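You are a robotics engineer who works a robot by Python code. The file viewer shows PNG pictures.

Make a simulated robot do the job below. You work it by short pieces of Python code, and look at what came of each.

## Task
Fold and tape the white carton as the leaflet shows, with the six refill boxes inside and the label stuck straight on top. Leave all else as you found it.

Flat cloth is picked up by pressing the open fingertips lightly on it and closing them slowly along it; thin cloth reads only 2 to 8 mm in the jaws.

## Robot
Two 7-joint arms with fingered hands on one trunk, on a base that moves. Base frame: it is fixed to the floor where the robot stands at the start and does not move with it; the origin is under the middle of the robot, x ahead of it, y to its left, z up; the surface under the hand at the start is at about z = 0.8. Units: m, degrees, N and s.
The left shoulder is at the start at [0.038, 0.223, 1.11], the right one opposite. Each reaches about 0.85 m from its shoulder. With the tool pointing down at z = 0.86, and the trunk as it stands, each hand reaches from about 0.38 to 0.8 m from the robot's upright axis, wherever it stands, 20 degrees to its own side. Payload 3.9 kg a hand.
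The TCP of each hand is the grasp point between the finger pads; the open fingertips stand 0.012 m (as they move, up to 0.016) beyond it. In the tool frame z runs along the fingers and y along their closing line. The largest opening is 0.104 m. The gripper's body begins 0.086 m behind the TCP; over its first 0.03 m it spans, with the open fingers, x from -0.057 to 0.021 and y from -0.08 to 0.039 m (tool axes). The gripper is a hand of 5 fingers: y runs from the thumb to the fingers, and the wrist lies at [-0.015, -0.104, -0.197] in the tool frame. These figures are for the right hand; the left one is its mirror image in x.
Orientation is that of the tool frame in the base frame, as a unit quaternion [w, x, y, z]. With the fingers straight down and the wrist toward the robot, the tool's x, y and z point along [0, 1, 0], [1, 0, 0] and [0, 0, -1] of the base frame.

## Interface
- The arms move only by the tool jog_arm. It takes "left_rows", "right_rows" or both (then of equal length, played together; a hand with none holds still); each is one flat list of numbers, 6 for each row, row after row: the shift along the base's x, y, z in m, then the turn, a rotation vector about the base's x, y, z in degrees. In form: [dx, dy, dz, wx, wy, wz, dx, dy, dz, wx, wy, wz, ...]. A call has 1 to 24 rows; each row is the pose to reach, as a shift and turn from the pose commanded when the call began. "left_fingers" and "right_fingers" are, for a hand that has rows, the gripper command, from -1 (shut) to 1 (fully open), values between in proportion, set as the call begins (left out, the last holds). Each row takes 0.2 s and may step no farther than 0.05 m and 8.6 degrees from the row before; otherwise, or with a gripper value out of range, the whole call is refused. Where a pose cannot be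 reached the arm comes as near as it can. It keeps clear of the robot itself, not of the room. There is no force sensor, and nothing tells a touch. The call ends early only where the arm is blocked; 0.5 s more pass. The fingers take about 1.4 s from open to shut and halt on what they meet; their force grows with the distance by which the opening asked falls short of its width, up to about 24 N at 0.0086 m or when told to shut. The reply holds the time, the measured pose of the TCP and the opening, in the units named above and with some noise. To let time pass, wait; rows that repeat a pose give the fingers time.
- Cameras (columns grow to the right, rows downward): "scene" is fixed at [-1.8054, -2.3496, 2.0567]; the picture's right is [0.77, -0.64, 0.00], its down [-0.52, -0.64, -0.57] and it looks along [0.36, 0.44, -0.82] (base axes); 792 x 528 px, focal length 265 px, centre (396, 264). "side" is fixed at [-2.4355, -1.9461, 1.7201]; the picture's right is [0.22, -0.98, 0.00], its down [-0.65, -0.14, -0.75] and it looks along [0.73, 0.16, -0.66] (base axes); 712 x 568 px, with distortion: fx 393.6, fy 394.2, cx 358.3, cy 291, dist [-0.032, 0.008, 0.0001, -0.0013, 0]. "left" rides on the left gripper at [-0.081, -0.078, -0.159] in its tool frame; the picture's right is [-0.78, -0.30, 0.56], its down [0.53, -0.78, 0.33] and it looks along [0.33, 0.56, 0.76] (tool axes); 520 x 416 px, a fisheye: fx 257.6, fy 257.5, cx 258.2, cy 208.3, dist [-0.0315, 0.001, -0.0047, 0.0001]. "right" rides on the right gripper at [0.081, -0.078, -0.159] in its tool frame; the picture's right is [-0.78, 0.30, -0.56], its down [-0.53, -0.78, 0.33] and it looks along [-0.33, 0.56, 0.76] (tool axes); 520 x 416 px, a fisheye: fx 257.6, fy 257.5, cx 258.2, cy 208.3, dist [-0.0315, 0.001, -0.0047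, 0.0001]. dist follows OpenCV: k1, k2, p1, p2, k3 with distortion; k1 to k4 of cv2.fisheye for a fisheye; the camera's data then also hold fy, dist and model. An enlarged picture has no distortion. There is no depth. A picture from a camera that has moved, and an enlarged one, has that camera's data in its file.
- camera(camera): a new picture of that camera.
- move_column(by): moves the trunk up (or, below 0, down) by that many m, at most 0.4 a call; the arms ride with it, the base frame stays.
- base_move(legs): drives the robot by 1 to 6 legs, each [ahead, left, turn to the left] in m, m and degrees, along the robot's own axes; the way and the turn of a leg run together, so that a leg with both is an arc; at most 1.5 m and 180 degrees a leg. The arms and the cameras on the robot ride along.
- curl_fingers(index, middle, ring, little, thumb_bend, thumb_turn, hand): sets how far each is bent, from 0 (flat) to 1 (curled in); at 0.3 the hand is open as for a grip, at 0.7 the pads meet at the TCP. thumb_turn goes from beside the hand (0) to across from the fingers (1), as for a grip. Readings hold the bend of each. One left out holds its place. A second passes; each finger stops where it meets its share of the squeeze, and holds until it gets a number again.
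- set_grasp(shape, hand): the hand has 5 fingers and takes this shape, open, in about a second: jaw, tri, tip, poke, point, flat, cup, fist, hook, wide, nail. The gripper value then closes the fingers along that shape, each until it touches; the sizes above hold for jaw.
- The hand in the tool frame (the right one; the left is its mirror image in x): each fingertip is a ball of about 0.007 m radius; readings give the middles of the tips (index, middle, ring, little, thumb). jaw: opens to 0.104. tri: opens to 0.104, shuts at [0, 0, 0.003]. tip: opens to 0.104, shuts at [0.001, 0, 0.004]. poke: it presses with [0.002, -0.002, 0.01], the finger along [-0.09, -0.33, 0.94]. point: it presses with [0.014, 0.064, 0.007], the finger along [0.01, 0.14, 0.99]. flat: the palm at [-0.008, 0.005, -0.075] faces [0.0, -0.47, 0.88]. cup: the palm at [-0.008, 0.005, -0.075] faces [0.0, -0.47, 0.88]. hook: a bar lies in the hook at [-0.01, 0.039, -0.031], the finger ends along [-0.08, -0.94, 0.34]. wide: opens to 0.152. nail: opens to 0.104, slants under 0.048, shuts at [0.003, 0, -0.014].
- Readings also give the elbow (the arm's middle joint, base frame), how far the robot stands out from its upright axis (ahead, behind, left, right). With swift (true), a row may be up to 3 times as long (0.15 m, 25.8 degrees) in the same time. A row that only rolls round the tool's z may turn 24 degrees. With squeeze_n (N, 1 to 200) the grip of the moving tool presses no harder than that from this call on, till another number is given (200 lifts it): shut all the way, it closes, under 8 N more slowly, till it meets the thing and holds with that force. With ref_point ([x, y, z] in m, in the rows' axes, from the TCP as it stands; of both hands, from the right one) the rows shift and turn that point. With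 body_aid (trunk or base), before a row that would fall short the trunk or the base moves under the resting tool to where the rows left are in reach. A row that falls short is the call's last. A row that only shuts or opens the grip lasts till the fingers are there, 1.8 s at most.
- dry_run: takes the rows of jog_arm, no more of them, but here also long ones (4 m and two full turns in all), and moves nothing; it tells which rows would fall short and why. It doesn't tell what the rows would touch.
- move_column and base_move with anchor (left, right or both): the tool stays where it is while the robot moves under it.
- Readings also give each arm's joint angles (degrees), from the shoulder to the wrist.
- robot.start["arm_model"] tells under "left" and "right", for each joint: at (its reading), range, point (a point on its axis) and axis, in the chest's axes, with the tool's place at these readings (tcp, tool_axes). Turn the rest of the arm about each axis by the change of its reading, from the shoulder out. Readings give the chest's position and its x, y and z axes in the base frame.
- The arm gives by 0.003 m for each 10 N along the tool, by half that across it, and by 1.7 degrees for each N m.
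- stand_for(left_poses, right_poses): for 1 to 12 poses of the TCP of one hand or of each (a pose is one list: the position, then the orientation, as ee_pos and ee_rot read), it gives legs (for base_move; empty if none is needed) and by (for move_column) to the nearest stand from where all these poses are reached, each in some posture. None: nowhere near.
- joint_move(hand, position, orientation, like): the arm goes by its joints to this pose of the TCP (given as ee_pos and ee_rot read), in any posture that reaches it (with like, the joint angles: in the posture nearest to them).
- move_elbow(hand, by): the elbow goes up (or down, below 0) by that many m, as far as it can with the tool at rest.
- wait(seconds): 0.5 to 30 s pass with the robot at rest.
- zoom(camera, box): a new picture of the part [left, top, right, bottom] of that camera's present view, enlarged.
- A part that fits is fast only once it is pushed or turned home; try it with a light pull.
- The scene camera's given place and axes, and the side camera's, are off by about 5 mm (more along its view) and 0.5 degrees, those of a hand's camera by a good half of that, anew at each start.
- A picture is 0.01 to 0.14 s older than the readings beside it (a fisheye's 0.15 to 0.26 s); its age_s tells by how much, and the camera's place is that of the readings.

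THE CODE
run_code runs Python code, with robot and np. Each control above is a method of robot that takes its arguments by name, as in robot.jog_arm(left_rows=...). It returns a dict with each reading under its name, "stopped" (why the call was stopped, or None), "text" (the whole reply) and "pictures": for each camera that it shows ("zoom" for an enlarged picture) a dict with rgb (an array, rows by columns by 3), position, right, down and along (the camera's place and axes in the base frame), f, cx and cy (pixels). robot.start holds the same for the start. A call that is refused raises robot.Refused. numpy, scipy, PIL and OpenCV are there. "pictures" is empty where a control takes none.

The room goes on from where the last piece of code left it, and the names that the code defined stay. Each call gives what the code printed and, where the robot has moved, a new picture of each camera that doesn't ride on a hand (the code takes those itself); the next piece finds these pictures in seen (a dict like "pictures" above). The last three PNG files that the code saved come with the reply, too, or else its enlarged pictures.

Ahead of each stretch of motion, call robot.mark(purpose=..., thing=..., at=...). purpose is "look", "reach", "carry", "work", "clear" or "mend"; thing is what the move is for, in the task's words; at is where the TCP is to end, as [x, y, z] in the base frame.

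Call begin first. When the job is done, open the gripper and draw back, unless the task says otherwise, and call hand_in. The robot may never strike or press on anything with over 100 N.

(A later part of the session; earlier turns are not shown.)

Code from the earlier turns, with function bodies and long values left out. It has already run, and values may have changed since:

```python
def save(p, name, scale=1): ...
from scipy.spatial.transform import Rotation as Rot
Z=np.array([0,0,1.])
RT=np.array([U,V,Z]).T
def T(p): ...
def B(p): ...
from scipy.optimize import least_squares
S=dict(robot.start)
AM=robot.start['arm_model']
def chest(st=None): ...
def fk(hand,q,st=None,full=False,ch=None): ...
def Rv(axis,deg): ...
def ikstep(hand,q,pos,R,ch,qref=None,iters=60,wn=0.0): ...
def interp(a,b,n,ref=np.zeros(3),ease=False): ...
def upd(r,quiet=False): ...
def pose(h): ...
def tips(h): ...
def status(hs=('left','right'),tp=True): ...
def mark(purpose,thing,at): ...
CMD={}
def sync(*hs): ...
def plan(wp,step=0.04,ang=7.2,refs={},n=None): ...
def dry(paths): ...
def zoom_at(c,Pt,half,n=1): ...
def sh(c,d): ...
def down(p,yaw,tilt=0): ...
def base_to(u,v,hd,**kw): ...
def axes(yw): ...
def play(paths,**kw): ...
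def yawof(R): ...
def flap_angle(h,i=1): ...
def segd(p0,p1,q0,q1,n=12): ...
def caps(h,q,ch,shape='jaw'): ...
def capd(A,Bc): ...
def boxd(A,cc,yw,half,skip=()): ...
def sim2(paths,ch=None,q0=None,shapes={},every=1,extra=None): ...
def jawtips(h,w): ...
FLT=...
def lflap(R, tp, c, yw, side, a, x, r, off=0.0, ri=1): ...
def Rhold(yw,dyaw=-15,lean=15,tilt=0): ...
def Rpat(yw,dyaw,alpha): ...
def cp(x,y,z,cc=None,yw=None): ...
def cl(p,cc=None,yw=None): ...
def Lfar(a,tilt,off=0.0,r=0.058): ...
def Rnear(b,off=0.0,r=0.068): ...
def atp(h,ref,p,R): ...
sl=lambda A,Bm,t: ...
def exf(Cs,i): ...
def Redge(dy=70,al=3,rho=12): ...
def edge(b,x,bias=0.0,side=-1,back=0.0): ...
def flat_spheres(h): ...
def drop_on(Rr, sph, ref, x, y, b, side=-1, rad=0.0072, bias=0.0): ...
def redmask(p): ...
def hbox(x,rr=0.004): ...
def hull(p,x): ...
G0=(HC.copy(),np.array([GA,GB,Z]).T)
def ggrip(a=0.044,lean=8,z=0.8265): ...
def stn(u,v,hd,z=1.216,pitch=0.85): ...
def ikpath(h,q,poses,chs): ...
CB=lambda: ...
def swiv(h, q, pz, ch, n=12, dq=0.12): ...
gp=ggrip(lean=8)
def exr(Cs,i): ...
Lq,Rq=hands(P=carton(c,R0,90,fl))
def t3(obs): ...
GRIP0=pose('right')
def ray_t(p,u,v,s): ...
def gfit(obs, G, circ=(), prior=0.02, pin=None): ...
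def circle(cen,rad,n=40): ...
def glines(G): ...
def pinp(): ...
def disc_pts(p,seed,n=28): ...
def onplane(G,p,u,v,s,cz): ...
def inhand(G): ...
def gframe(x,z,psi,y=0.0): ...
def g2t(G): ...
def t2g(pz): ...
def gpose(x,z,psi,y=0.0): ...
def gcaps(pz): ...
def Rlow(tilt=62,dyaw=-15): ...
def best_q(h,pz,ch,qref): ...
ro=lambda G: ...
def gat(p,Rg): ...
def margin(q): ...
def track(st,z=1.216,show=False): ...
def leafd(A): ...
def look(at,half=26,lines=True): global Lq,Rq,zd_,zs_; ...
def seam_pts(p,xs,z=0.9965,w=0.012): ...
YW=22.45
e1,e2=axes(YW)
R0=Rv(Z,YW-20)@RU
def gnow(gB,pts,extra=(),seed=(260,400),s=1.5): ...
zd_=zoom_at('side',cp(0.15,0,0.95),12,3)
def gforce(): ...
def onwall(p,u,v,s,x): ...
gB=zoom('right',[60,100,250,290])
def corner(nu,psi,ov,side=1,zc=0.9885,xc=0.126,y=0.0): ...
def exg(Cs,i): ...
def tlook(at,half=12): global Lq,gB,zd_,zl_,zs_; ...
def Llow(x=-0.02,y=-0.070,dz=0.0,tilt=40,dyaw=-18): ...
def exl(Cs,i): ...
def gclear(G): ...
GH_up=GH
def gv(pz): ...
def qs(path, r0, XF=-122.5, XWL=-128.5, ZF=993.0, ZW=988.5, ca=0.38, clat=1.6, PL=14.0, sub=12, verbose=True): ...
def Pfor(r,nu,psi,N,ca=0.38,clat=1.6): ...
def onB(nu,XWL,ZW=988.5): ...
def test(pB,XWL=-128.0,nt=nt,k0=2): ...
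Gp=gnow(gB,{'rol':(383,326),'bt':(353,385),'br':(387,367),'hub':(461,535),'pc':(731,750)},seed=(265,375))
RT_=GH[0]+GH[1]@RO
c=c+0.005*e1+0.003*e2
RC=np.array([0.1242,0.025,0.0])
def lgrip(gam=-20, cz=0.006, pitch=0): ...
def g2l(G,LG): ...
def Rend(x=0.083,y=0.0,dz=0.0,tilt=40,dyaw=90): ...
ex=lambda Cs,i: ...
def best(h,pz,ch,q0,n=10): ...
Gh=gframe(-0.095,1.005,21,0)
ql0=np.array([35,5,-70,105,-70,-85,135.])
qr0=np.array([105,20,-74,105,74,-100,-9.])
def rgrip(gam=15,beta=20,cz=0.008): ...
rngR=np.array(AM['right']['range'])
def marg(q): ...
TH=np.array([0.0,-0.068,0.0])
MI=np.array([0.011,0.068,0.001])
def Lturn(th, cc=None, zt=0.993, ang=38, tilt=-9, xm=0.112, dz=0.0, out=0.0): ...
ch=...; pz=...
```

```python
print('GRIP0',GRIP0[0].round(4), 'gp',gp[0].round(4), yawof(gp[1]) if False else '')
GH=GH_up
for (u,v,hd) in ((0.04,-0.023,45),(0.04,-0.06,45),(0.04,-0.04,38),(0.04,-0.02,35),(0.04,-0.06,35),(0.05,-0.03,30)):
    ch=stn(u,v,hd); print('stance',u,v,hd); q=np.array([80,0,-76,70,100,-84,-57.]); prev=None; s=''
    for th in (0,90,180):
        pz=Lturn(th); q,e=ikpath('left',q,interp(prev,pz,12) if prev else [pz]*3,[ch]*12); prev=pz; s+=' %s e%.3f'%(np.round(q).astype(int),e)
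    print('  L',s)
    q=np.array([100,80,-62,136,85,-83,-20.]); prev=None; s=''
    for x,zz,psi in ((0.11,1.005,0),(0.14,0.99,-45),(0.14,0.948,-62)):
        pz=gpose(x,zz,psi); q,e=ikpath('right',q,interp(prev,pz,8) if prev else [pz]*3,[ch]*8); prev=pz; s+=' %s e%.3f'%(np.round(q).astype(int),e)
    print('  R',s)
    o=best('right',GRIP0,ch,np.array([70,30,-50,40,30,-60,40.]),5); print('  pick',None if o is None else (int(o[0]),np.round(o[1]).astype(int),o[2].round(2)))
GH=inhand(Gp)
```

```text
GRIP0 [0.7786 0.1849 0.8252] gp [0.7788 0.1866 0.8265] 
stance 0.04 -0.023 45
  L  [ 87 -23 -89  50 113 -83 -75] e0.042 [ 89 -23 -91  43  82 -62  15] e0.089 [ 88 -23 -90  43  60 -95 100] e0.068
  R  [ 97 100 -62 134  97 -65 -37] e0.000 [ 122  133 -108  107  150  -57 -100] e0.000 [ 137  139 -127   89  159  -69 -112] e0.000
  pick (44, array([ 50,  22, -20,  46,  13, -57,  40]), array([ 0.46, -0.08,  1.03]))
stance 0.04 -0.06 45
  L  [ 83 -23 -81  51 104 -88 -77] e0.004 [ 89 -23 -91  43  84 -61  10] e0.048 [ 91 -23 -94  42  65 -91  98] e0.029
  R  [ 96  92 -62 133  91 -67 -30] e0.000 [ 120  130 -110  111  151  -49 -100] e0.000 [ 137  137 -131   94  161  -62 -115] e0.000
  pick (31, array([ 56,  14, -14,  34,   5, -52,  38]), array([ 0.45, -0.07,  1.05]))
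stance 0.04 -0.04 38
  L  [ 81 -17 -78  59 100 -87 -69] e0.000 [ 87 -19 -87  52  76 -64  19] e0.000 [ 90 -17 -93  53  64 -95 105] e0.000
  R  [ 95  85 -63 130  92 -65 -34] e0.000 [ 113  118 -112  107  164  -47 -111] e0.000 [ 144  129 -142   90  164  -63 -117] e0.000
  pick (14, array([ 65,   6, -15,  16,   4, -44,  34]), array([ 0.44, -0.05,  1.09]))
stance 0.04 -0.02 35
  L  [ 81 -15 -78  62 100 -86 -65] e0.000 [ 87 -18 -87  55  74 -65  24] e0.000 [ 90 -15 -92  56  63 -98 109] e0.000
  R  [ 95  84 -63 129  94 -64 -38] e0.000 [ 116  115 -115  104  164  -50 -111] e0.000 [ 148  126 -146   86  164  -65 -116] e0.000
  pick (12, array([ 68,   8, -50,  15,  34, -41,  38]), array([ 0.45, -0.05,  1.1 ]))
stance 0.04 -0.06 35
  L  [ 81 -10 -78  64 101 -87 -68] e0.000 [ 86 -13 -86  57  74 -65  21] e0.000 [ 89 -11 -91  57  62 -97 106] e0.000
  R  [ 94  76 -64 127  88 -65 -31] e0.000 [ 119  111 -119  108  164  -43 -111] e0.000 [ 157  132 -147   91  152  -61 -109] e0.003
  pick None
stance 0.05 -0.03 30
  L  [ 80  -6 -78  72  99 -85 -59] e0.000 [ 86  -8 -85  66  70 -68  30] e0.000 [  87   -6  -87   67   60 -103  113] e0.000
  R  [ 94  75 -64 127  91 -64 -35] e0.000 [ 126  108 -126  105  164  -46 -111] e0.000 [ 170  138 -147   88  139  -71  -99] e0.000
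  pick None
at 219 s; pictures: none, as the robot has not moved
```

```python
def cur_stance():
    x,y,hd=S['robot x, y, heading']; p=T([x,y,0]); return p[0],p[1],hd+20.6
def from_stance(pz,new,old=None):
    # the pose that a ride from stance old to stance new turns into pz
    old=old or cur_stance(); Rz=Rv(Z,old[2]-new[2]); return np.array([old[0],old[1],0])+Rz@(pz[0]-np.array([new[0],new[1],0])),Rz@pz[1]
NS=(0.042,-0.04,37)
TH=np.array([0.0,-0.072,-0.002]); MI=np.array([0.011,0.072,0.0])
hovL=from_stance(Lturn(0,ang=32,tilt=-8,xm=0.117,dz=0.04,out=0.006),NS)
parkR=from_stance(gpose(0.235,1.03,-28),NS); print('park roller now',cl(parkR[0]+parkR[1]@RT_).round(3))
wR=[gpose(x,z_,psi,0.003) for x,z_,psi in ((-0.148,0.974,57),(-0.153,0.99,52),(-0.150,1.008,46),(-0.135,1.025,39),(-0.09,1.04,28),(0.0,1.045,10))]+[parkR]
pR=plan({'right':wR})['right']; L0=CMD['left']
wL=[sh(L0,[0,0,0.015]-0.004*e2),(cp(-0.05,-0.125,1.02),sl(L0[1],hovL[1],0.3)),(cp(-0.04,-0.10,1.05),sl(L0[1],hovL[1],0.65)),hovL]
pL=plan({'left':wL})['left']; print(len(pR),len(pL))
n=max(len(pR),len(pL)+6); pRR=pR+[pR[-1]]*(n-len(pR)); pLL=[L0]*(n-len(pL))+pL
ex=lambda Cs,i:(capd(Cs['left'],gcaps(pRR[i])),boxd(Cs['left'],cp(0,0,0.897),YW,np.array([0.132,0.093,0.097])),boxd(gcaps(pRR[i]),cp(0,0,0.897),YW,np.array([0.132,0.093,0.097])))
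q1=sim2({'left':pLL,'right':pRR},extra=ex,every=2)
r=dry({'left':pLL,'right':pRR})
```

```text
park roller now [0.152 0.04  1.03 ]
18 17
0 l [ 53   7 -97 124 -21 -78  75] e0.000 el[0.06 0.35 1.01] r [ 101  -17  -97   53   70 -108  -34] e0.000 el[0.34 0.13 1.26]  | 0.109 cam-upper ((np.float64(0.098), 'fing', 'neck'), (-0.005, 'fing'), (-0.006, 'neck'))
2 l [ 53   7 -97 124 -21 -78  75] e0.000 el[0.06 0.35 1.01] r [ 107   -4  -88   71   73 -108  -26] e0.000 el[0.4  0.09 1.31]  | 0.127 cam-upper ((np.float64(0.093), 'fing', 'neck'), (-0.005, 'fing'), (0.011, 'roller'))
4 l [ 53   7 -97 124 -21 -78  75] e0.000 el[0.06 0.35 1.01] r [ 110   12  -81   91   76 -108  -18] e0.000 el[0.46 0.02 1.32]  | 0.136 cam-upper ((np.float64(0.072), 'fing', 'neck'), (-0.005, 'fing'), (0.027, 'roller'))
6 l [ 54   7 -96 126 -20 -80  74] e0.000 el[0.06 0.35 1.02] r [ 109   29  -74  108   79 -106  -14] e0.000 el[ 0.5  -0.07  1.31]  | 0.127 cam-upper ((np.float64(0.05), 'fing', 'neck'), (0.01, 'fing'), (0.034, 'roller'))
8 l [ 63  13 -93 132  -4 -72  67] e0.000 el[0.05 0.39 1.06] r [ 107   46  -66  119   83 -101  -15] e0.000 el[ 0.52 -0.16  1.29]  | 0.136 cam-upper ((np.float64(0.052), 'fing', 'roller'), (0.029, 'fing'), (0.038, 'roller'))
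10 l [ 73  18 -92 132  14 -59  58] e0.000 el[0.04 0.42 1.12] r [103  67 -58 126  89 -91 -24] e0.000 el[ 0.51 -0.27  1.25]  | 0.157 palm-fing ((np.float64(0.078), 'fing', 'roller'), (0.035, 'fing'), (0.037, 'roller'))
12 l [ 86  19 -94 127  35 -46  47] e0.000 el[0.05 0.43 1.18] r [ 95  89 -54 125 102 -74 -41] e0.000 el[ 0.45 -0.38  1.23]  | 0.173 cam-upper ((np.float64(0.107), 'fing', 'roller'), (0.043, 'thumb'), (0.033, 'neck'))
14 l [ 102   15 -102  118   64  -30   26] e0.000 el[0.06 0.42 1.27] r [ 92 106 -62 116 122 -62 -68] e0.000 el[ 0.38 -0.44  1.22]  | 0.188 cam-upper ((np.float64(0.133), 'fing', 'roller'), (0.043, 'thumb'), (0.025, 'neck'))
16 l [ 107   10 -103  107  104  -30  -15] e0.000 el[0.08 0.4  1.3 ] r [ 95 110 -75 102 140 -64 -92] e0.000 el[ 0.36 -0.46  1.21]  | 0.206 cam-upper ((np.float64(0.157), 'fing', 'roller'), (0.046, 'thumb'), (0.025, 'roller'))
18 l [102   4 -97  93 117 -48 -38] e0.000 el[0.12 0.38 1.27] r [ 96 110 -77  98 144 -65 -96] e0.000 el[ 0.36 -0.45  1.21]  | 0.222 palm-upper ((np.float64(0.15), 'fing', 'roller'), (0.045, 'thumb'), (0.027, 'roller'))
20 l [ 99  -5 -95  78 123 -63 -54] e0.000 el[0.15 0.34 1.26] r [ 96 110 -77  98 144 -65 -96] e0.000 el[ 0.36 -0.45  1.21]  | 0.223 palm-fing ((np.float64(0.134), 'fing', 'roller'), (0.036, 'fing'), (0.027, 'roller'))
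22 l [ 98 -12 -95  67 124 -73 -63] e0.000 el[0.17 0.31 1.25] r [ 96 110 -77  98 144 -65 -96] e0.000 el[ 0.36 -0.45  1.21]  | 0.215 palm-fing ((np.float64(0.124), 'fing', 'roller'), (0.024, 'fing'), (0.027, 'roller'))
dry: every row is in reach
at 219 s; pictures: scene, side
```

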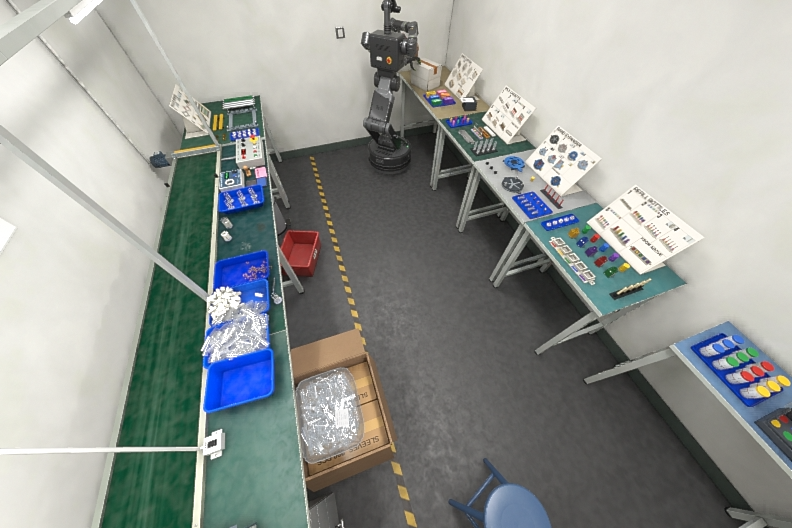

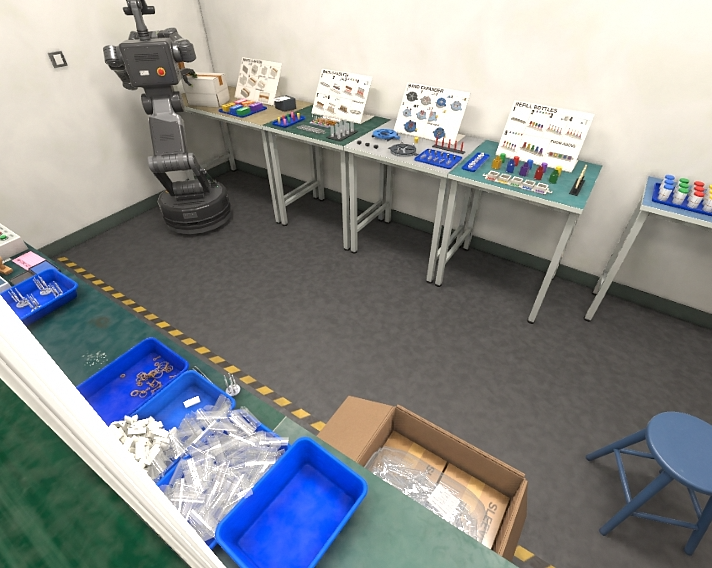

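```python
wL=[sh(L0,[0,0,0.02]-0.006*e2),(cp(-0.005,-0.10,1.035),sl(L0[1],hovL[1],0.22)),(cp(0.0,-0.055,1.06),sl(L0[1],hovL[1],0.55)),hovL]
pL=plan({'left':wL})['left']
n=24; pRR=pR+[pR[-1]]*(n-len(pR)); pLL=[L0]*(n-len(pL))+pL; print(len(pL))
q1=sim2({'left':pLL,'right':pRR},extra=ex,every=2)
```

```text
17
0 l [ 53   7 -97 124 -21 -78  75] e0.000 el[0.06 0.35 1.01] r [ 101  -17  -97   53   70 -108  -34] e0.000 el[0.34 0.13 1.26]  | 0.109 cam-upper ((np.float64(0.098), 'fing', 'neck'), (-0.005, 'fing'), (-0.006, 'neck'))
2 l [ 53   7 -97 124 -21 -78  75] e0.000 el[0.06 0.35 1.01] r [ 107   -4  -88   71   73 -108  -26] e0.000 el[0.4  0.09 1.31]  | 0.127 cam-upper ((np.float64(0.093), 'fing', 'neck'), (-0.005, 'fing'), (0.011, 'roller'))
4 l [ 53   7 -97 124 -21 -78  75] e0.000 el[0.06 0.35 1.01] r [ 110   12  -81   91   76 -108  -18] e0.000 el[0.46 0.02 1.32]  | 0.136 cam-upper ((np.float64(0.072), 'fing', 'neck'), (-0.005, 'fing'), (0.027, 'roller'))
6 l [ 53   7 -97 124 -21 -78  75] e0.000 el[0.06 0.35 1.01] r [ 109   29  -74  108   79 -106  -14] e0.000 el[ 0.5  -0.07  1.31]  | 0.140 cam-upper ((np.float64(0.05), 'fing', 'roller'), (-0.005, 'fing'), (0.034, 'roller'))
8 l [ 58   6 -93 128 -11 -80  70] e0.000 el[0.07 0.35 1.04] r [ 107   46  -66  119   83 -101  -15] e0.000 el[ 0.52 -0.16  1.29]  | 0.111 cam-upper ((np.float64(0.041), 'fing', 'neck'), (0.033, 'thumb'), (0.038, 'roller'))
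10 l [ 68   7 -89 126   8 -69  61] e0.000 el[0.09 0.38 1.09] r [103  67 -58 126  89 -91 -24] e0.000 el[ 0.51 -0.27  1.25]  | 0.113 cam-upper ((np.float64(0.045), 'fing', 'roller'), (0.03, 'thumb'), (0.037, 'roller'))
12 l [ 79   8 -88 120  29 -55  49] e0.000 el[0.1  0.4  1.15] r [ 95  89 -54 125 102 -74 -41] e0.000 el[ 0.45 -0.38  1.23]  | 0.126 palm-fing ((np.float64(0.058), 'fing', 'roller'), (0.031, 'thumb'), (0.033, 'neck'))
14 l [ 91   7 -91 109  56 -40  30] e0.000 el[0.11 0.4  1.22] r [ 92 106 -62 116 122 -62 -68] e0.000 el[ 0.38 -0.44  1.22]  | 0.147 palm-fing ((np.float64(0.078), 'fing', 'roller'), (0.044, 'thumb'), (0.025, 'neck'))
16 l [ 98   4 -94  98  89 -36  -4] e0.000 el[0.12 0.38 1.25] r [ 95 110 -75 102 140 -64 -92] e0.000 el[ 0.36 -0.46  1.21]  | 0.187 cam-upper ((np.float64(0.109), 'fing', 'roller'), (0.052, 'thumb'), (0.025, 'roller'))
18 l [ 96   0 -90  88 106 -49 -30] e0.000 el[0.13 0.37 1.24] r [ 96 110 -77  98 144 -65 -96] e0.000 el[ 0.36 -0.45  1.21]  | 0.202 palm-fing ((np.float64(0.114), 'fing', 'roller'), (0.052, 'thumb'), (0.027, 'roller'))
20 l [ 95  -5 -89  77 114 -63 -46] e0.000 el[0.15 0.34 1.24] r [ 96 110 -77  98 144 -65 -96] e0.000 el[ 0.36 -0.45  1.21]  | 0.203 palm-fing ((np.float64(0.115), 'fing', 'roller'), (0.047, 'thumb'), (0.027, 'roller'))
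22 l [ 94 -11 -89  68 117 -74 -59] e0.000 el[0.17 0.32 1.23] r [ 96 110 -77  98 144 -65 -96] e0.000 el[ 0.36 -0.45  1.21]  | 0.212 palm-fing ((np.float64(0.122), 'fing', 'roller'), (0.028, 'fing'), (0.027, 'roller'))
23 l [ 94 -12 -89  67 118 -76 -61] e0.000 el[0.17 0.31 1.23] r [ 96 110 -77  98 144 -65 -96] e0.000 el[ 0.36 -0.45  1.21]  | 0.215 palm-fing ((np.float64(0.124), 'fing', 'roller'), (0.024, 'fing'), (0.027, 'roller'))
at 219 s; pictures: none, as the robot has not moved
```

```python
mark('mend','turn the carton so that the bare end comes to the right',hovL[0])
r=play({'left':pLL,'right':pRR}); print(r['stopped'])
if not r['stopped']:
    r=base_to(*NS); print(r['stopped']); sync()
    r=upd(robot.curl_fingers(index=0.2,middle=0.2,ring=0.05,little=0.05,thumb_bend=0.2,thumb_turn=1,hand='left'))
status(); p,Rr=pose('left'); LT=(tips('left')-p)@Rr; print(LT.round(4)); print(cl(tips('left')).round(3))
tlook(cp(0.05,0,0.97),18)
```

```text
None
None
left tcp [0.4314 0.0152 1.0277] q [ 94 -10 -90  69 118 -75 -60] elbow [0.217 0.278 1.233] bend [0.26, 0.2, 0.13, 0.18, 0.26, 0.96] w 0.1192
   tips [[0.4142, -0.0488, 1.0197], [0.4305, -0.0604, 1.0161], [0.4476, -0.0745, 1.0292], [0.4681, -0.0593, 1.0432], [0.4407, 0.0815, 1.0389]]
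right tcp [ 0.6206 -0.2265  1.1847] q [110 110 -85 100 137 -68 -90] elbow [ 0.307 -0.511  1.185] bend [0.71, 0.71, 0.73, 0.77, 0.7, 1.0] w 0.0181
   tips [[0.6125, -0.2206, 1.1794], [0.6287, -0.2183, 1.1933], [0.639, -0.2261, 1.2044], [0.6439, -0.2406, 1.2204], [0.6338, -0.2452, 1.1749]]
t 228.1 robot [ 0.037 -0.036] 37.2 chest [ 0.022 -0.056  1.214] pitch 0.9 [-0.328, 0.063]
[[-0.0067  0.0664 -0.0013]
 [ 0.0112  0.0756  0.0011]
 [ 0.0304  0.0849 -0.0133]
 [ 0.0482  0.0648 -0.0246]
 [-0.0015 -0.0679 -0.0018]]
[[ 0.102 -0.118  1.02 ]
 [ 0.119 -0.108  1.016]
 [ 0.138 -0.097  1.029]
 [ 0.132 -0.073  1.043]
 [-0.008 -0.044  1.039]]
at 228 s; pictures: scene, side, h.png, z2.png, z.png
```

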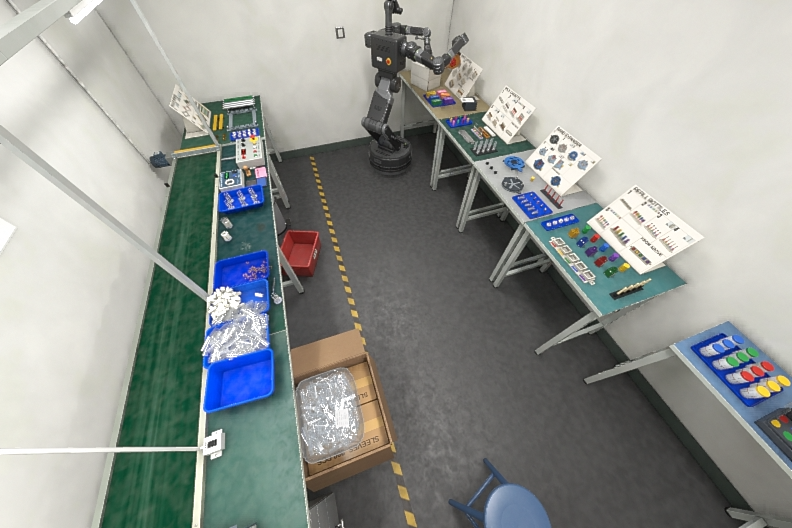

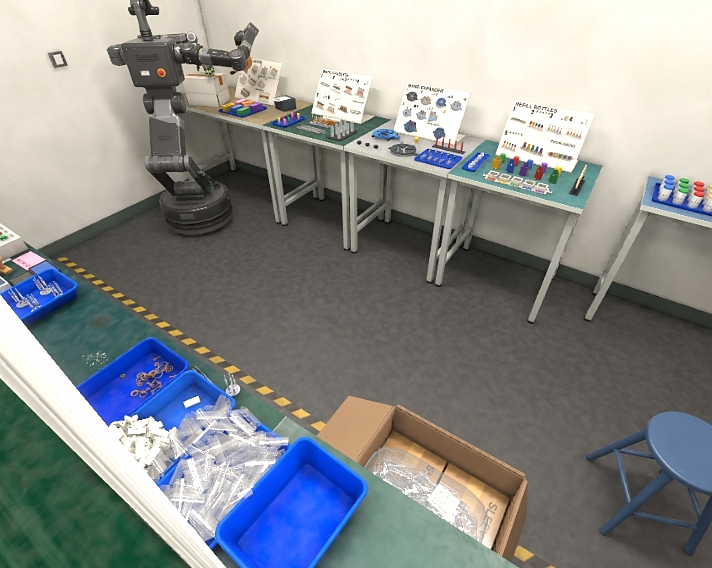

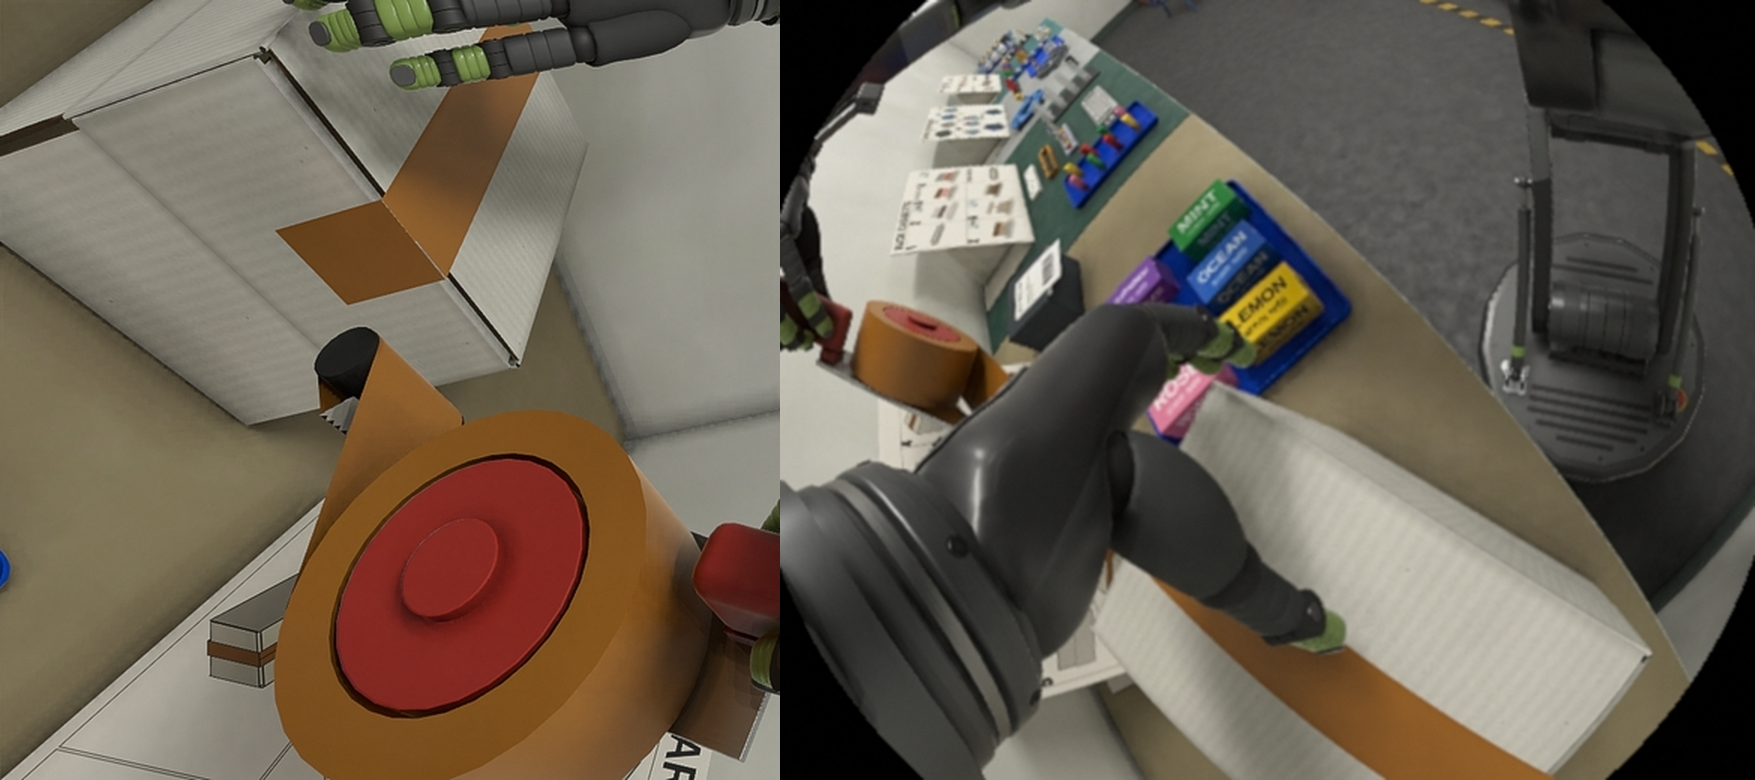

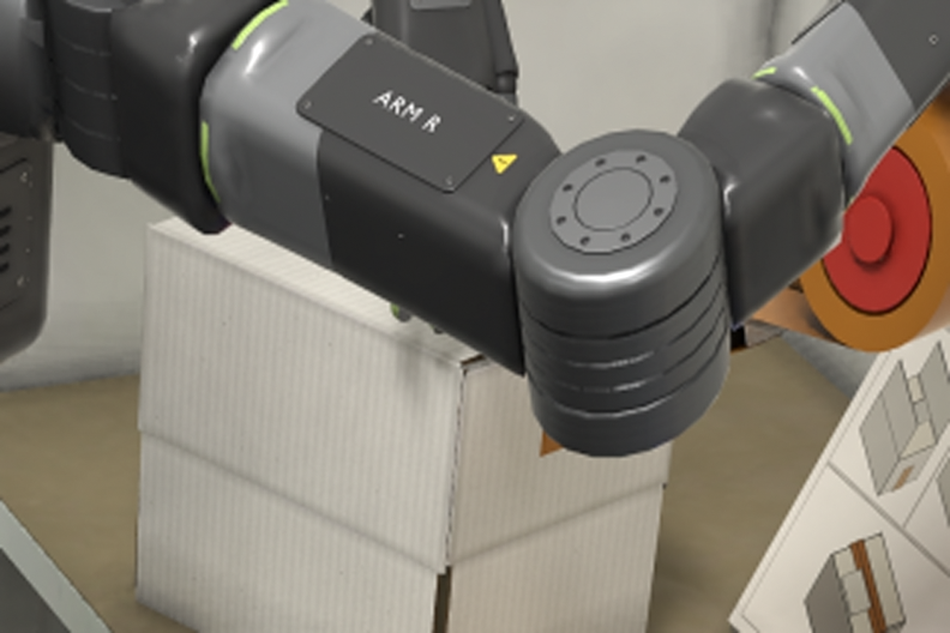

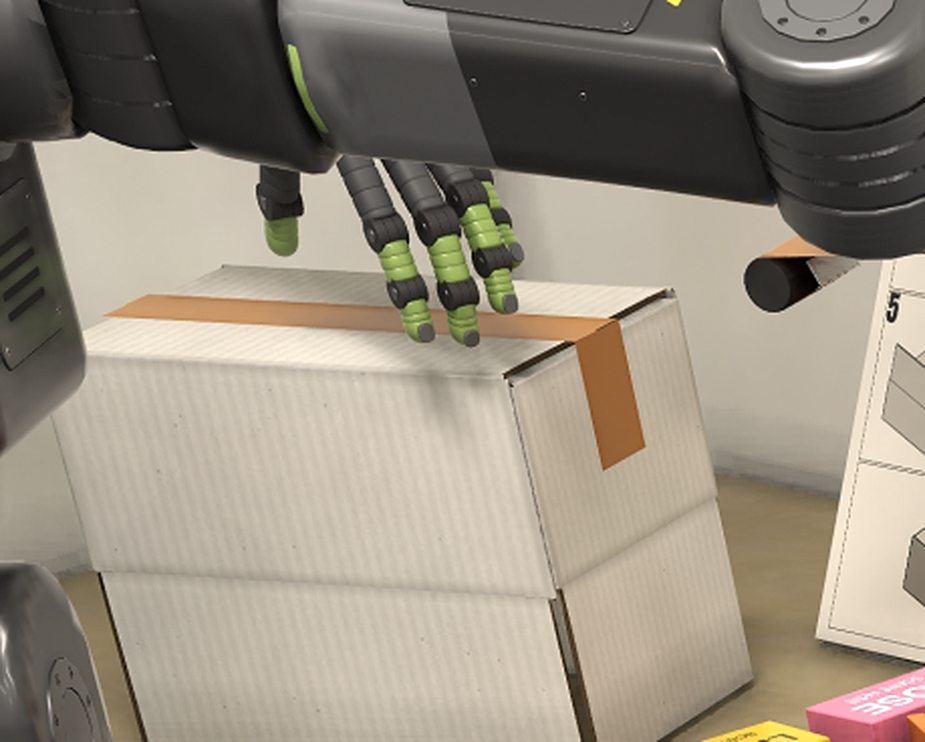

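```python
def bfit(obs,c0,yw0):
    rs=[ray_t(p,u,v,s) for p,u,v,s,_ in obs]
    def res(x):
        return np.concatenate([np.cross(d,cp(*o_[4],np.array([x[0],x[1],0]),x[2])-o)*1000 for (o,d),o_ in zip(rs,obs)])
    r=least_squares(res,[c0[0],c0[1],yw0],x_scale=[0.01,0.01,2]); print('res',np.linalg.norm(r.fun.reshape(-1,3),axis=1).round(1),'c',r.x[:2].round(4),'yaw',r.x[2].round(2))
    return np.array([r.x[0],r.x[1],c0[2]]),r.x[2]
def setc(cn,yn):
    global c,YW,e1,e2,R0
    R0=Rv(Z,yn-YW)@R0; c,YW=cn,yn; e1,e2=axes(YW)
X_,Y_=0.1292,0.0908
cn,yn=bfit([(gB,265,57,1.5,(X_,-Y_,0.989)),(gB,515,363,1.5,(X_,Y_,0.989)),(Lq,866,656,1.875,(-X_,-Y_,0.989)),(zd_,509,381,1.3,(X_,-Y_,0.989)),(zd_,671,293,1.3,(X_,Y_,0.989)),(zd_,224,267,1.3,(-X_,Y_,0.989))],c,YW)
print(c,YW)
setc(cn,yn)
TH=LT[4]; MI=LT[1]
for tilt in (-6,-7,-8):
    pz=Lturn(0,ang=32,tilt=tilt,xm=0.114,dz=-0.0025); print(tilt,cl(pz[0]+LT@pz[1].T).round(3).tolist())
zq=zoom_at('side',cp(0.1,-0.1,1.04),7,3); save(zq,'a.png',1.3)
```

```text
res [0.1 0.8 1.  0.4 1.  2.9] c [0.4862 0.0929] yaw 21.79
[0.4848 0.0907 0.9405] 22.45
-6 [[0.097, -0.11, 0.983], [0.114, -0.1, 0.98], [0.133, -0.089, 0.993], [0.127, -0.064, 1.006], [-0.014, -0.035, 0.998]]
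-7 [[0.097, -0.11, 0.981], [0.114, -0.1, 0.977], [0.133, -0.09, 0.99], [0.127, -0.065, 1.004], [-0.013, -0.035, 0.998]]
-8 [[0.097, -0.111, 0.978], [0.114, -0.1, 0.975], [0.134, -0.09, 0.988], [0.128, -0.065, 1.002], [-0.013, -0.036, 0.998]]
at 228 s; pictures: a.png
```

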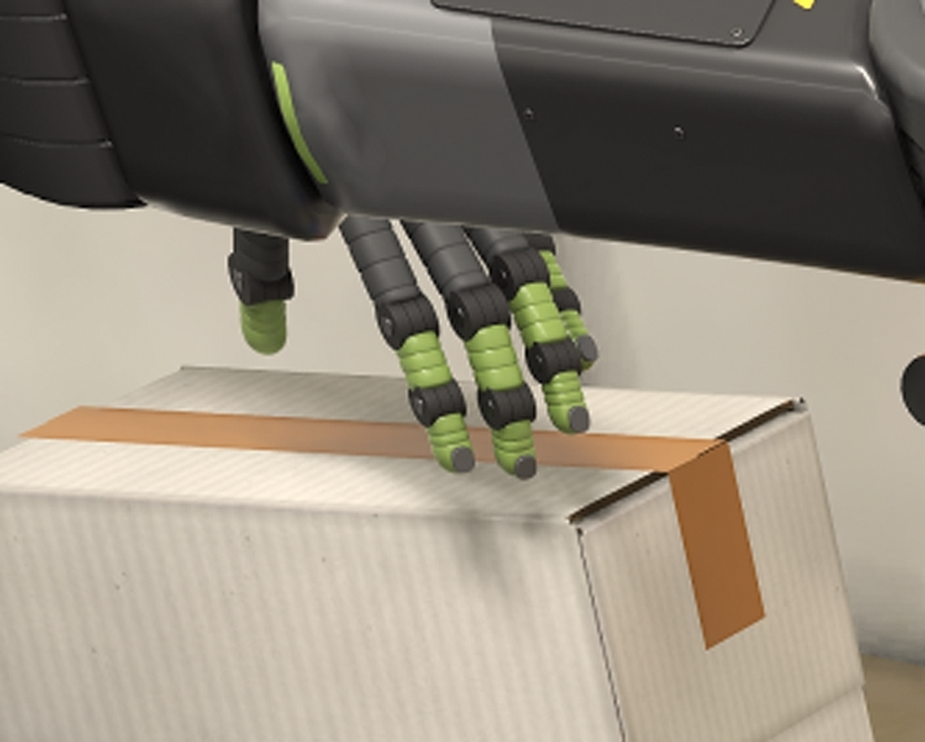

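```python
def Lturn(th,cc=None,zt=0.993,ang=32,tilt=-4.3,roll=8,xm=0.104,dz=0.0,out=0.0,yw=None):
    yw=YW if yw is None else yw
    Rr=down([0,0,0],yw-90-ang,tilt)[1]@Rv([0,1,0],roll); p=cp(xm,-(0.0925+0.0072+out),0,cc,yw)-Rr@MI; p[2]=zt+0.007+dz-(Rr@TH)[2]
    o=cp(0,0,0,cc,yw); Rz=Rv(Z,th); return o+Rz@(p-o),Rz@Rr
for roll in (8,-8):
    pz=Lturn(0,roll=roll,dz=-0.002); print(roll,cl(pz[0]+LT@pz[1].T).round(3).tolist())
ROLL=8 if (Lturn(0,roll=8)[1]@(LT[2]-LT[1]))[2]>(Lturn(0,roll=-8)[1]@(LT[2]-LT[1]))[2] else -8
cT,yT=c.copy(),YW
K=dict(cc=cT,yw=yT,roll=ROLL)
app=[Lturn(0,dz=0.026,out=0.007,**K),Lturn(0,dz=0.012,out=0.006,**K),Lturn(0,dz=0.003,out=0.003,**K),Lturn(0,dz=-0.0035,out=0.0,**K)]
ths=[2,6,12,19,26.5,34,41.5,49,56.5,64,71.5,79,85.5,90]
st1=[Lturn(t,dz=-0.0035,out=-0.001,**K) for t in ths]; st2=[Lturn(90+t,dz=-0.0035,out=-0.001,**K) for t in ths]
q1=sim2({'left':app+st1+st2},every=4,extra=lambda Cs,i:capd(Cs['left'],gcaps(pose('right'))))
r=dry({'left':app+st1+st2})
```

```text
8 [[0.087, -0.11, 0.987], [0.104, -0.1, 0.986], [0.122, -0.091, 1.002], [0.114, -0.067, 1.017], [-0.024, -0.035, 0.998]]
-8 [[0.087, -0.11, 0.988], [0.104, -0.1, 0.983], [0.124, -0.087, 0.993], [0.117, -0.061, 1.004], [-0.024, -0.034, 0.998]]
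0 l [ 91  -2 -89  78 115 -68 -64] e0.000 el[0.2  0.32 1.22]  | 0.242 palm-fing (np.float64(0.14), 'fing', 'roller')
4 l [ 89  -3 -91  76 113 -66 -65] e0.000 el[0.2  0.31 1.2 ]  | 0.250 palm-fing (np.float64(0.134), 'fing', 'roller')
8 l [ 93  -5 -96  78 105 -52 -35] e0.000 el[0.2  0.3  1.22]  | 0.221 palm-fing (np.float64(0.098), 'fing', 'roller')
12 l [ 101  -11 -105   76   92  -44    6] e0.000 el[0.22 0.27 1.26]  | 0.208 palm-fing (np.float64(0.087), 'palm', 'roller')
16 l [ 105  -18 -111   69   85  -48   40] e0.000 el[0.23 0.23 1.28]  | 0.194 cam-fing (np.float64(0.106), 'palm', 'roller')
20 l [ 106  -21 -114   64   84  -55   55] e0.000 el[0.23 0.21 1.28]  | 0.165 cam-fing (np.float64(0.119), 'cam', 'neck')
24 l [  96  -23 -103   51   70  -77   72] e0.017 el[0.24 0.21 1.24]  | 0.164 cam-fing (np.float64(0.12), 'cam', 'neck')
28 l [ 89 -23 -91  38  56 -95  86] e0.064 el[0.24 0.21 1.2 ]  | 0.250 fore-fing (np.float64(0.2), 'cam', 'roller')
31 l [  88  -23  -90   31   57 -103   98] e0.085 el[0.24 0.21 1.2 ]  | 0.279 upper-upper (np.float64(0.249), 'fore', 'roller')
dry: left hand would fall short: row 20, 21, 22, 23, 24 (row 20: joint 2 at its end (1 is at the shoulder); short by 0.02 m and 17.0 degrees; no clear posture reaches the last pose from here; it does with the base 0.1 m ahead and 0.0 to the left; it does with the tool turned by [-8.0, -13.0, 1.0] degrees about the base axes; with body_aid the robot looks for a place from which the rows are in reach)
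at 228 s; pictures: scene, side
```

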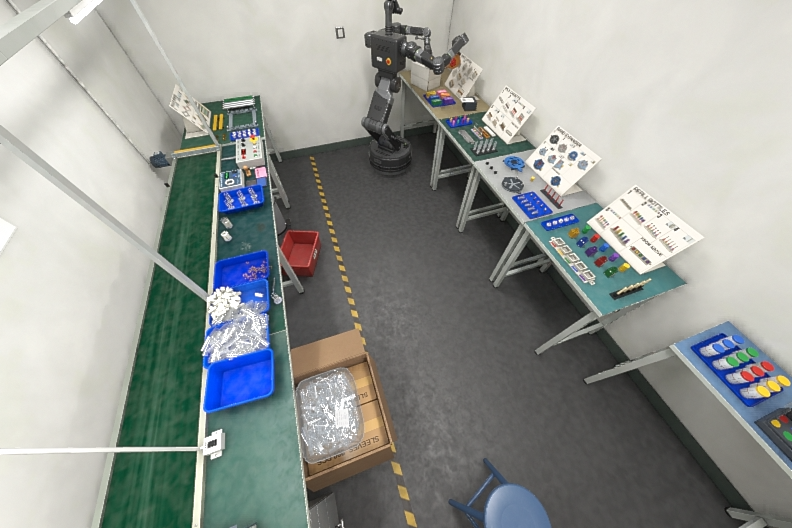

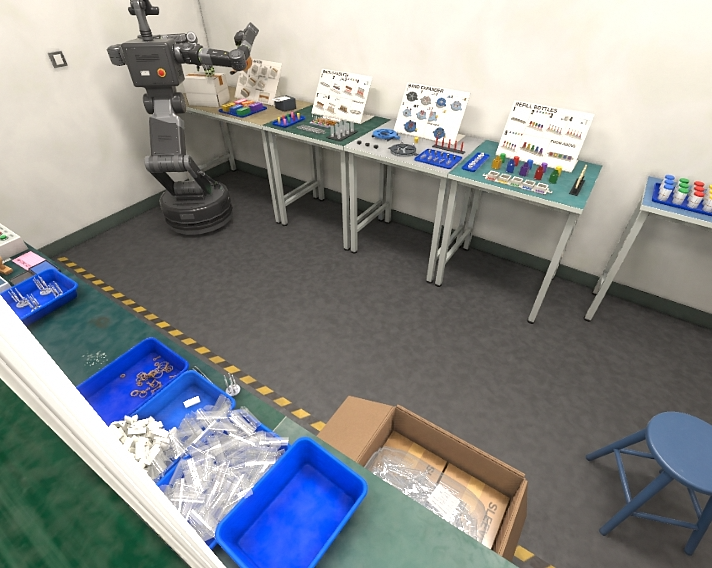

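```python
ch=chest(); WR=np.array([0.015,-0.104,-0.197])
for ang,tilt,roll,xm in ((65,-7,0,0.085),(65,-10,0,0.08),(65,-10,4,0.09),(62,-8,4,0.095),(58,-8,0,0.09),(45,-6,8,0.115),(32,-6,0,0.122),(32,-9,-6,0.124)):
    K=dict(cc=cT,yw=yT,roll=roll,ang=ang,tilt=tilt,xm=xm,dz=-0.002); pz=Lturn(0,**K)
    q=np.array(S['left_joint angles'],float); prev=CMD['left']; s=''
    for th in (0,45,90,135,180):
        p_=Lturn(th,**K); q,e=ikpath('left',q,interp(prev,p_,6),[ch]*6); prev=p_; s+=' %s%s'%(np.round(q[[1,3,5,6]]).astype(int),'!%.3f'%e if e>1e-3 else '')
    print(ang,tilt,roll,xm,'wrist',cl(pz[0]+pz[1]@WR).round(3),cl(pz[0]+LT@pz[1].T).round(3).tolist()); print('     ',s)
```

```text
65 -7 0 0.085 wrist [0.023 0.042 1.196] [[0.065, -0.099, 0.981], [0.085, -0.1, 0.978], [0.107, -0.102, 0.991], [0.115, -0.077, 1.004], [0.013, 0.024, 0.998]]
       [ -23   31  -99 -110]!0.050 [-21  39 -77 -69] [-11  56 -54 -17] [-10  70 -46  48] [-15  75 -61  99]
65 -10 0 0.08 wrist [0.023 0.031 1.197] [[0.06, -0.099, 0.974], [0.08, -0.1, 0.97], [0.102, -0.102, 0.983], [0.111, -0.078, 0.997], [0.009, 0.023, 0.998]]
       [ -23   37  -96 -107]!0.023 [-21  41 -77 -67] [-13  54 -57 -17] [-11  66 -51  44] [-14  72 -63  95]
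65 -10 4 0.09 wrist [0.021 0.025 1.197] [[0.07, -0.099, 0.974], [0.09, -0.1, 0.971], [0.111, -0.103, 0.985], [0.119, -0.08, 1.001], [0.019, 0.023, 0.998]]
       [ -23   41  -93 -107]!0.003 [-20  44 -73 -67] [-14  54 -55 -17] [-13  65 -52  43] [-15  70 -66  91]
62 -8 4 0.095 wrist [0.016 0.028 1.197] [[0.075, -0.1, 0.978], [0.095, -0.1, 0.976], [0.116, -0.101, 0.99], [0.123, -0.077, 1.005], [0.017, 0.019, 0.998]]
       [ -23   41  -93 -105] [-18  46 -70 -64] [-13  57 -52 -12] [-13  66 -50  49] [-17  70 -66  95]
58 -8 0 0.09 wrist [0.014 0.03  1.196] [[0.07, -0.102, 0.979], [0.09, -0.1, 0.975], [0.112, -0.099, 0.988], [0.118, -0.074, 1.002], [0.004, 0.014, 0.998]]
       [-23  41 -93 -99] [-18  47 -71 -59] [-12  58 -52  -6] [-13  67 -49  55] [-17  70 -64 101]
45 -6 8 0.115 wrist [-0.014 -0.005  1.196] [[0.096, -0.106, 0.983], [0.115, -0.1, 0.982], [0.135, -0.095, 0.998], [0.133, -0.071, 1.013], [0.005, -0.008, 0.998]]
       [-12  62 -77 -83] [-12  63 -55 -37] [-16  62 -47  19] [-21  57 -60  64] [-23  53 -82  99]
32 -6 0 0.122 wrist [-0.01  -0.013  1.196] [[0.105, -0.11, 0.983], [0.122, -0.1, 0.98], [0.141, -0.089, 0.993], [0.135, -0.064, 1.007], [-0.006, -0.035, 0.998]]
       [-12  64 -75 -66] [-14  63 -53 -21] [-19  59 -46  33] [-23  54 -60  77]!0.001 [-23  50 -83 113]
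32 -9 -6 0.124 wrist [ 0.013 -0.001  1.194] [[0.108, -0.11, 0.977], [0.124, -0.1, 0.971], [0.144, -0.088, 0.982], [0.139, -0.062, 0.995], [-0.002, -0.035, 0.998]]
       [-17  55 -80 -66] [-18  52 -61 -25] [-19  52 -49  25] [-21  55 -53  77] [-22  59 -69 119]
at 228 s; pictures: none, as the robot has not moved
```

```python
K=dict(cc=cT,yw=yT,roll=5,ang=60,tilt=-8,xm=0.092)
pz=Lturn(0,dz=-0.002,**K); print('wrist',cl(pz[0]+pz[1]@WR).round(3),cl(pz[0]+LT@pz[1].T).round(3).tolist())
app=plan({'left':[Lturn(0,dz=0.034,out=0.009,**K),Lturn(0,dz=0.014,out=0.008,**K),Lturn(0,dz=0.003,out=0.005,**K)]})['left']+[Lturn(0,dz=-0.0035,out=0.002,**K)]
for p_ in app: print(cl(p_[0]+LT[[0,1,2,4]]@p_[1].T).round(3).tolist())
st1=[Lturn(t,dz=-0.0035,out=0.0,**K) for t in ths]; st2=[Lturn(90+t,dz=-0.0035,out=0.0,**K) for t in ths]
q1=sim2({'left':app+st1+st2},every=4,extra=lambda Cs,i:capd(Cs['left'],gcaps(pose('right'))))
r=dry({'left':app+st1+st2})
```

```text
wrist [0.005 0.024 1.197] [[0.072, -0.101, 0.978], [0.092, -0.1, 0.976], [0.113, -0.101, 0.991], [0.119, -0.077, 1.006], [0.01, 0.017, 0.998]]
[[0.102, -0.12, 1.02], [0.12, -0.11, 1.016], [0.139, -0.1, 1.03], [-0.006, -0.042, 1.039]]
[[0.097, -0.119, 1.02], [0.115, -0.111, 1.017], [0.135, -0.104, 1.03], [-0.003, -0.031, 1.039]]
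[[0.09, -0.118, 1.02], [0.109, -0.112, 1.017], [0.13, -0.107, 1.031], [0.0, -0.02, 1.038]]
[[0.083, -0.117, 1.019], [0.102, -0.112, 1.016], [0.124, -0.11, 1.031], [0.004, -0.01, 1.038]]
[[0.075, -0.113, 1.017], [0.095, -0.111, 1.015], [0.116, -0.111, 1.03], [0.008, 0.001, 1.037]]
[[0.072, -0.109, 0.997], [0.092, -0.108, 0.994], [0.113, -0.109, 1.009], [0.01, 0.009, 1.016]]
[[0.072, -0.106, 0.983], [0.092, -0.105, 0.981], [0.113, -0.106, 0.996], [0.01, 0.012, 1.003]]
[[0.072, -0.103, 0.977], [0.092, -0.102, 0.975], [0.113, -0.103, 0.989], [0.01, 0.015, 0.996]]
0 l [ 94 -11 -89  67 118 -77 -64] e0.000 el[0.22 0.27 1.23]  | 0.216 palm-fing (np.float64(0.123), 'fing', 'roller')
4 l [ 92 -17 -87  53 119 -90 -94] e0.000 el[0.23 0.24 1.22]  | 0.227 palm-fing (np.float64(0.133), 'fing', 'roller')
8 l [  88  -20  -90   46  117  -89 -100] e0.000 el[0.24 0.23 1.2 ]  | 0.241 palm-fing (np.float64(0.12), 'palm', 'roller')
12 l [ 89 -17 -90  49 116 -77 -78] e0.000 el[0.23 0.24 1.2 ]  | 0.221 palm-fing (np.float64(0.096), 'palm', 'roller')
16 l [ 91 -14 -95  54 111 -62 -48] e0.000 el[0.23 0.25 1.21]  | 0.219 palm-fing (np.float64(0.094), 'fing', 'roller')
20 l [  96  -13 -103   59  103  -51  -12] e0.000 el[0.22 0.26 1.24]  | 0.242 palm-fing (np.float64(0.122), 'palm', 'roller')
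24 l [ 100  -12 -108   62   98  -49   10] e0.000 el[0.22 0.26 1.26]  | 0.240 cam-fing (np.float64(0.146), 'palm', 'roller')
28 l [ 107  -14 -117   66   92  -51   48] e0.000 el[0.22 0.25 1.29]  | 0.215 cam-fing (np.float64(0.163), 'cam', 'roller')
32 l [ 111  -16 -122   67   93  -62   79] e0.000 el[0.22 0.24 1.31]  | 0.212 cam-fing (np.float64(0.161), 'cam', 'roller')
35 l [ 112  -18 -123   67   96  -69   95] e0.000 el[0.22 0.23 1.31]  | 0.223 cam-fing (np.float64(0.17), 'cam', 'roller')
dry: every row is in reach
at 228 s; pictures: scene, side
```

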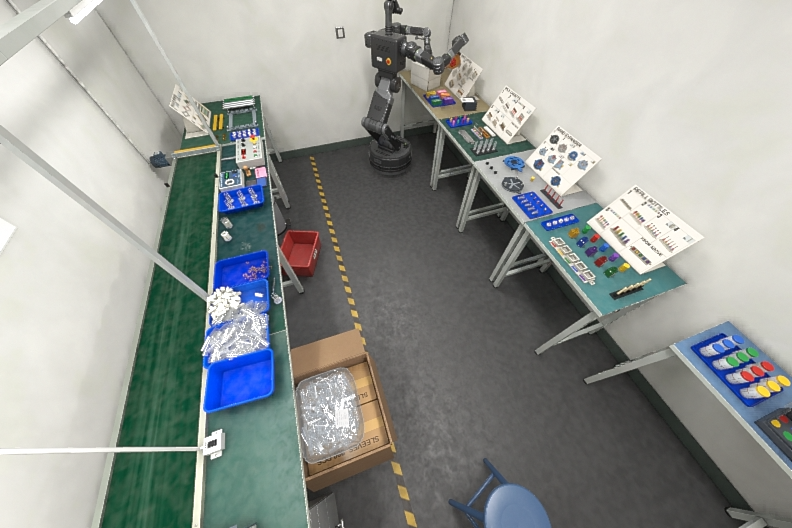

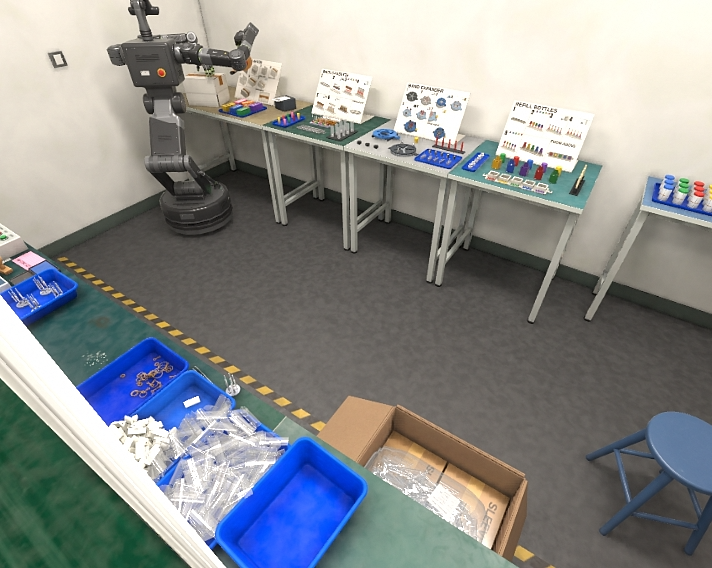

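```python
st1=[Lturn(t,dz=-0.0035,out=0.0,**K) for t in (2,6,12,19,26.5,34,41.5,49,55.5,60)]
mark('work','turn the carton half round',st1[-1][0])
r=play({'left':app+st1}); print(r['stopped']); status(('left',))
p,Rr=pose('left'); print('dev',(p-CMD['left'][0]).round(4),np.degrees(Rot.from_matrix(Rr@CMD['left'][1].T).as_rotvec()).round(2))
tlook(cp(0.0,0,0.95),18)
```

```text
None
left tcp [0.5246 0.0461 0.9889] q [ 91 -14 -93  54 107 -63 -44] elbow [0.227 0.26  1.212] bend [0.2, 0.22, 0.06, 0.04, 0.1, 1.0] w 0.1236
   tips [[0.5438, -0.0245, 0.981], [0.5627, -0.0169, 0.9774], [0.5857, -0.0305, 0.9957], [0.5972, -0.0099, 1.0148], [0.5055, 0.1073, 0.9998]]
t 232.2 robot [ 0.037 -0.036] 37.2 chest [ 0.021 -0.056  1.214] pitch 0.9 [-0.328, 0.063]
dev [-0.0002 -0.0003  0.0035] [ 0.55  0.27 -1.15]
at 232 s; pictures: scene, side, h.png, z2.png, z.png
```

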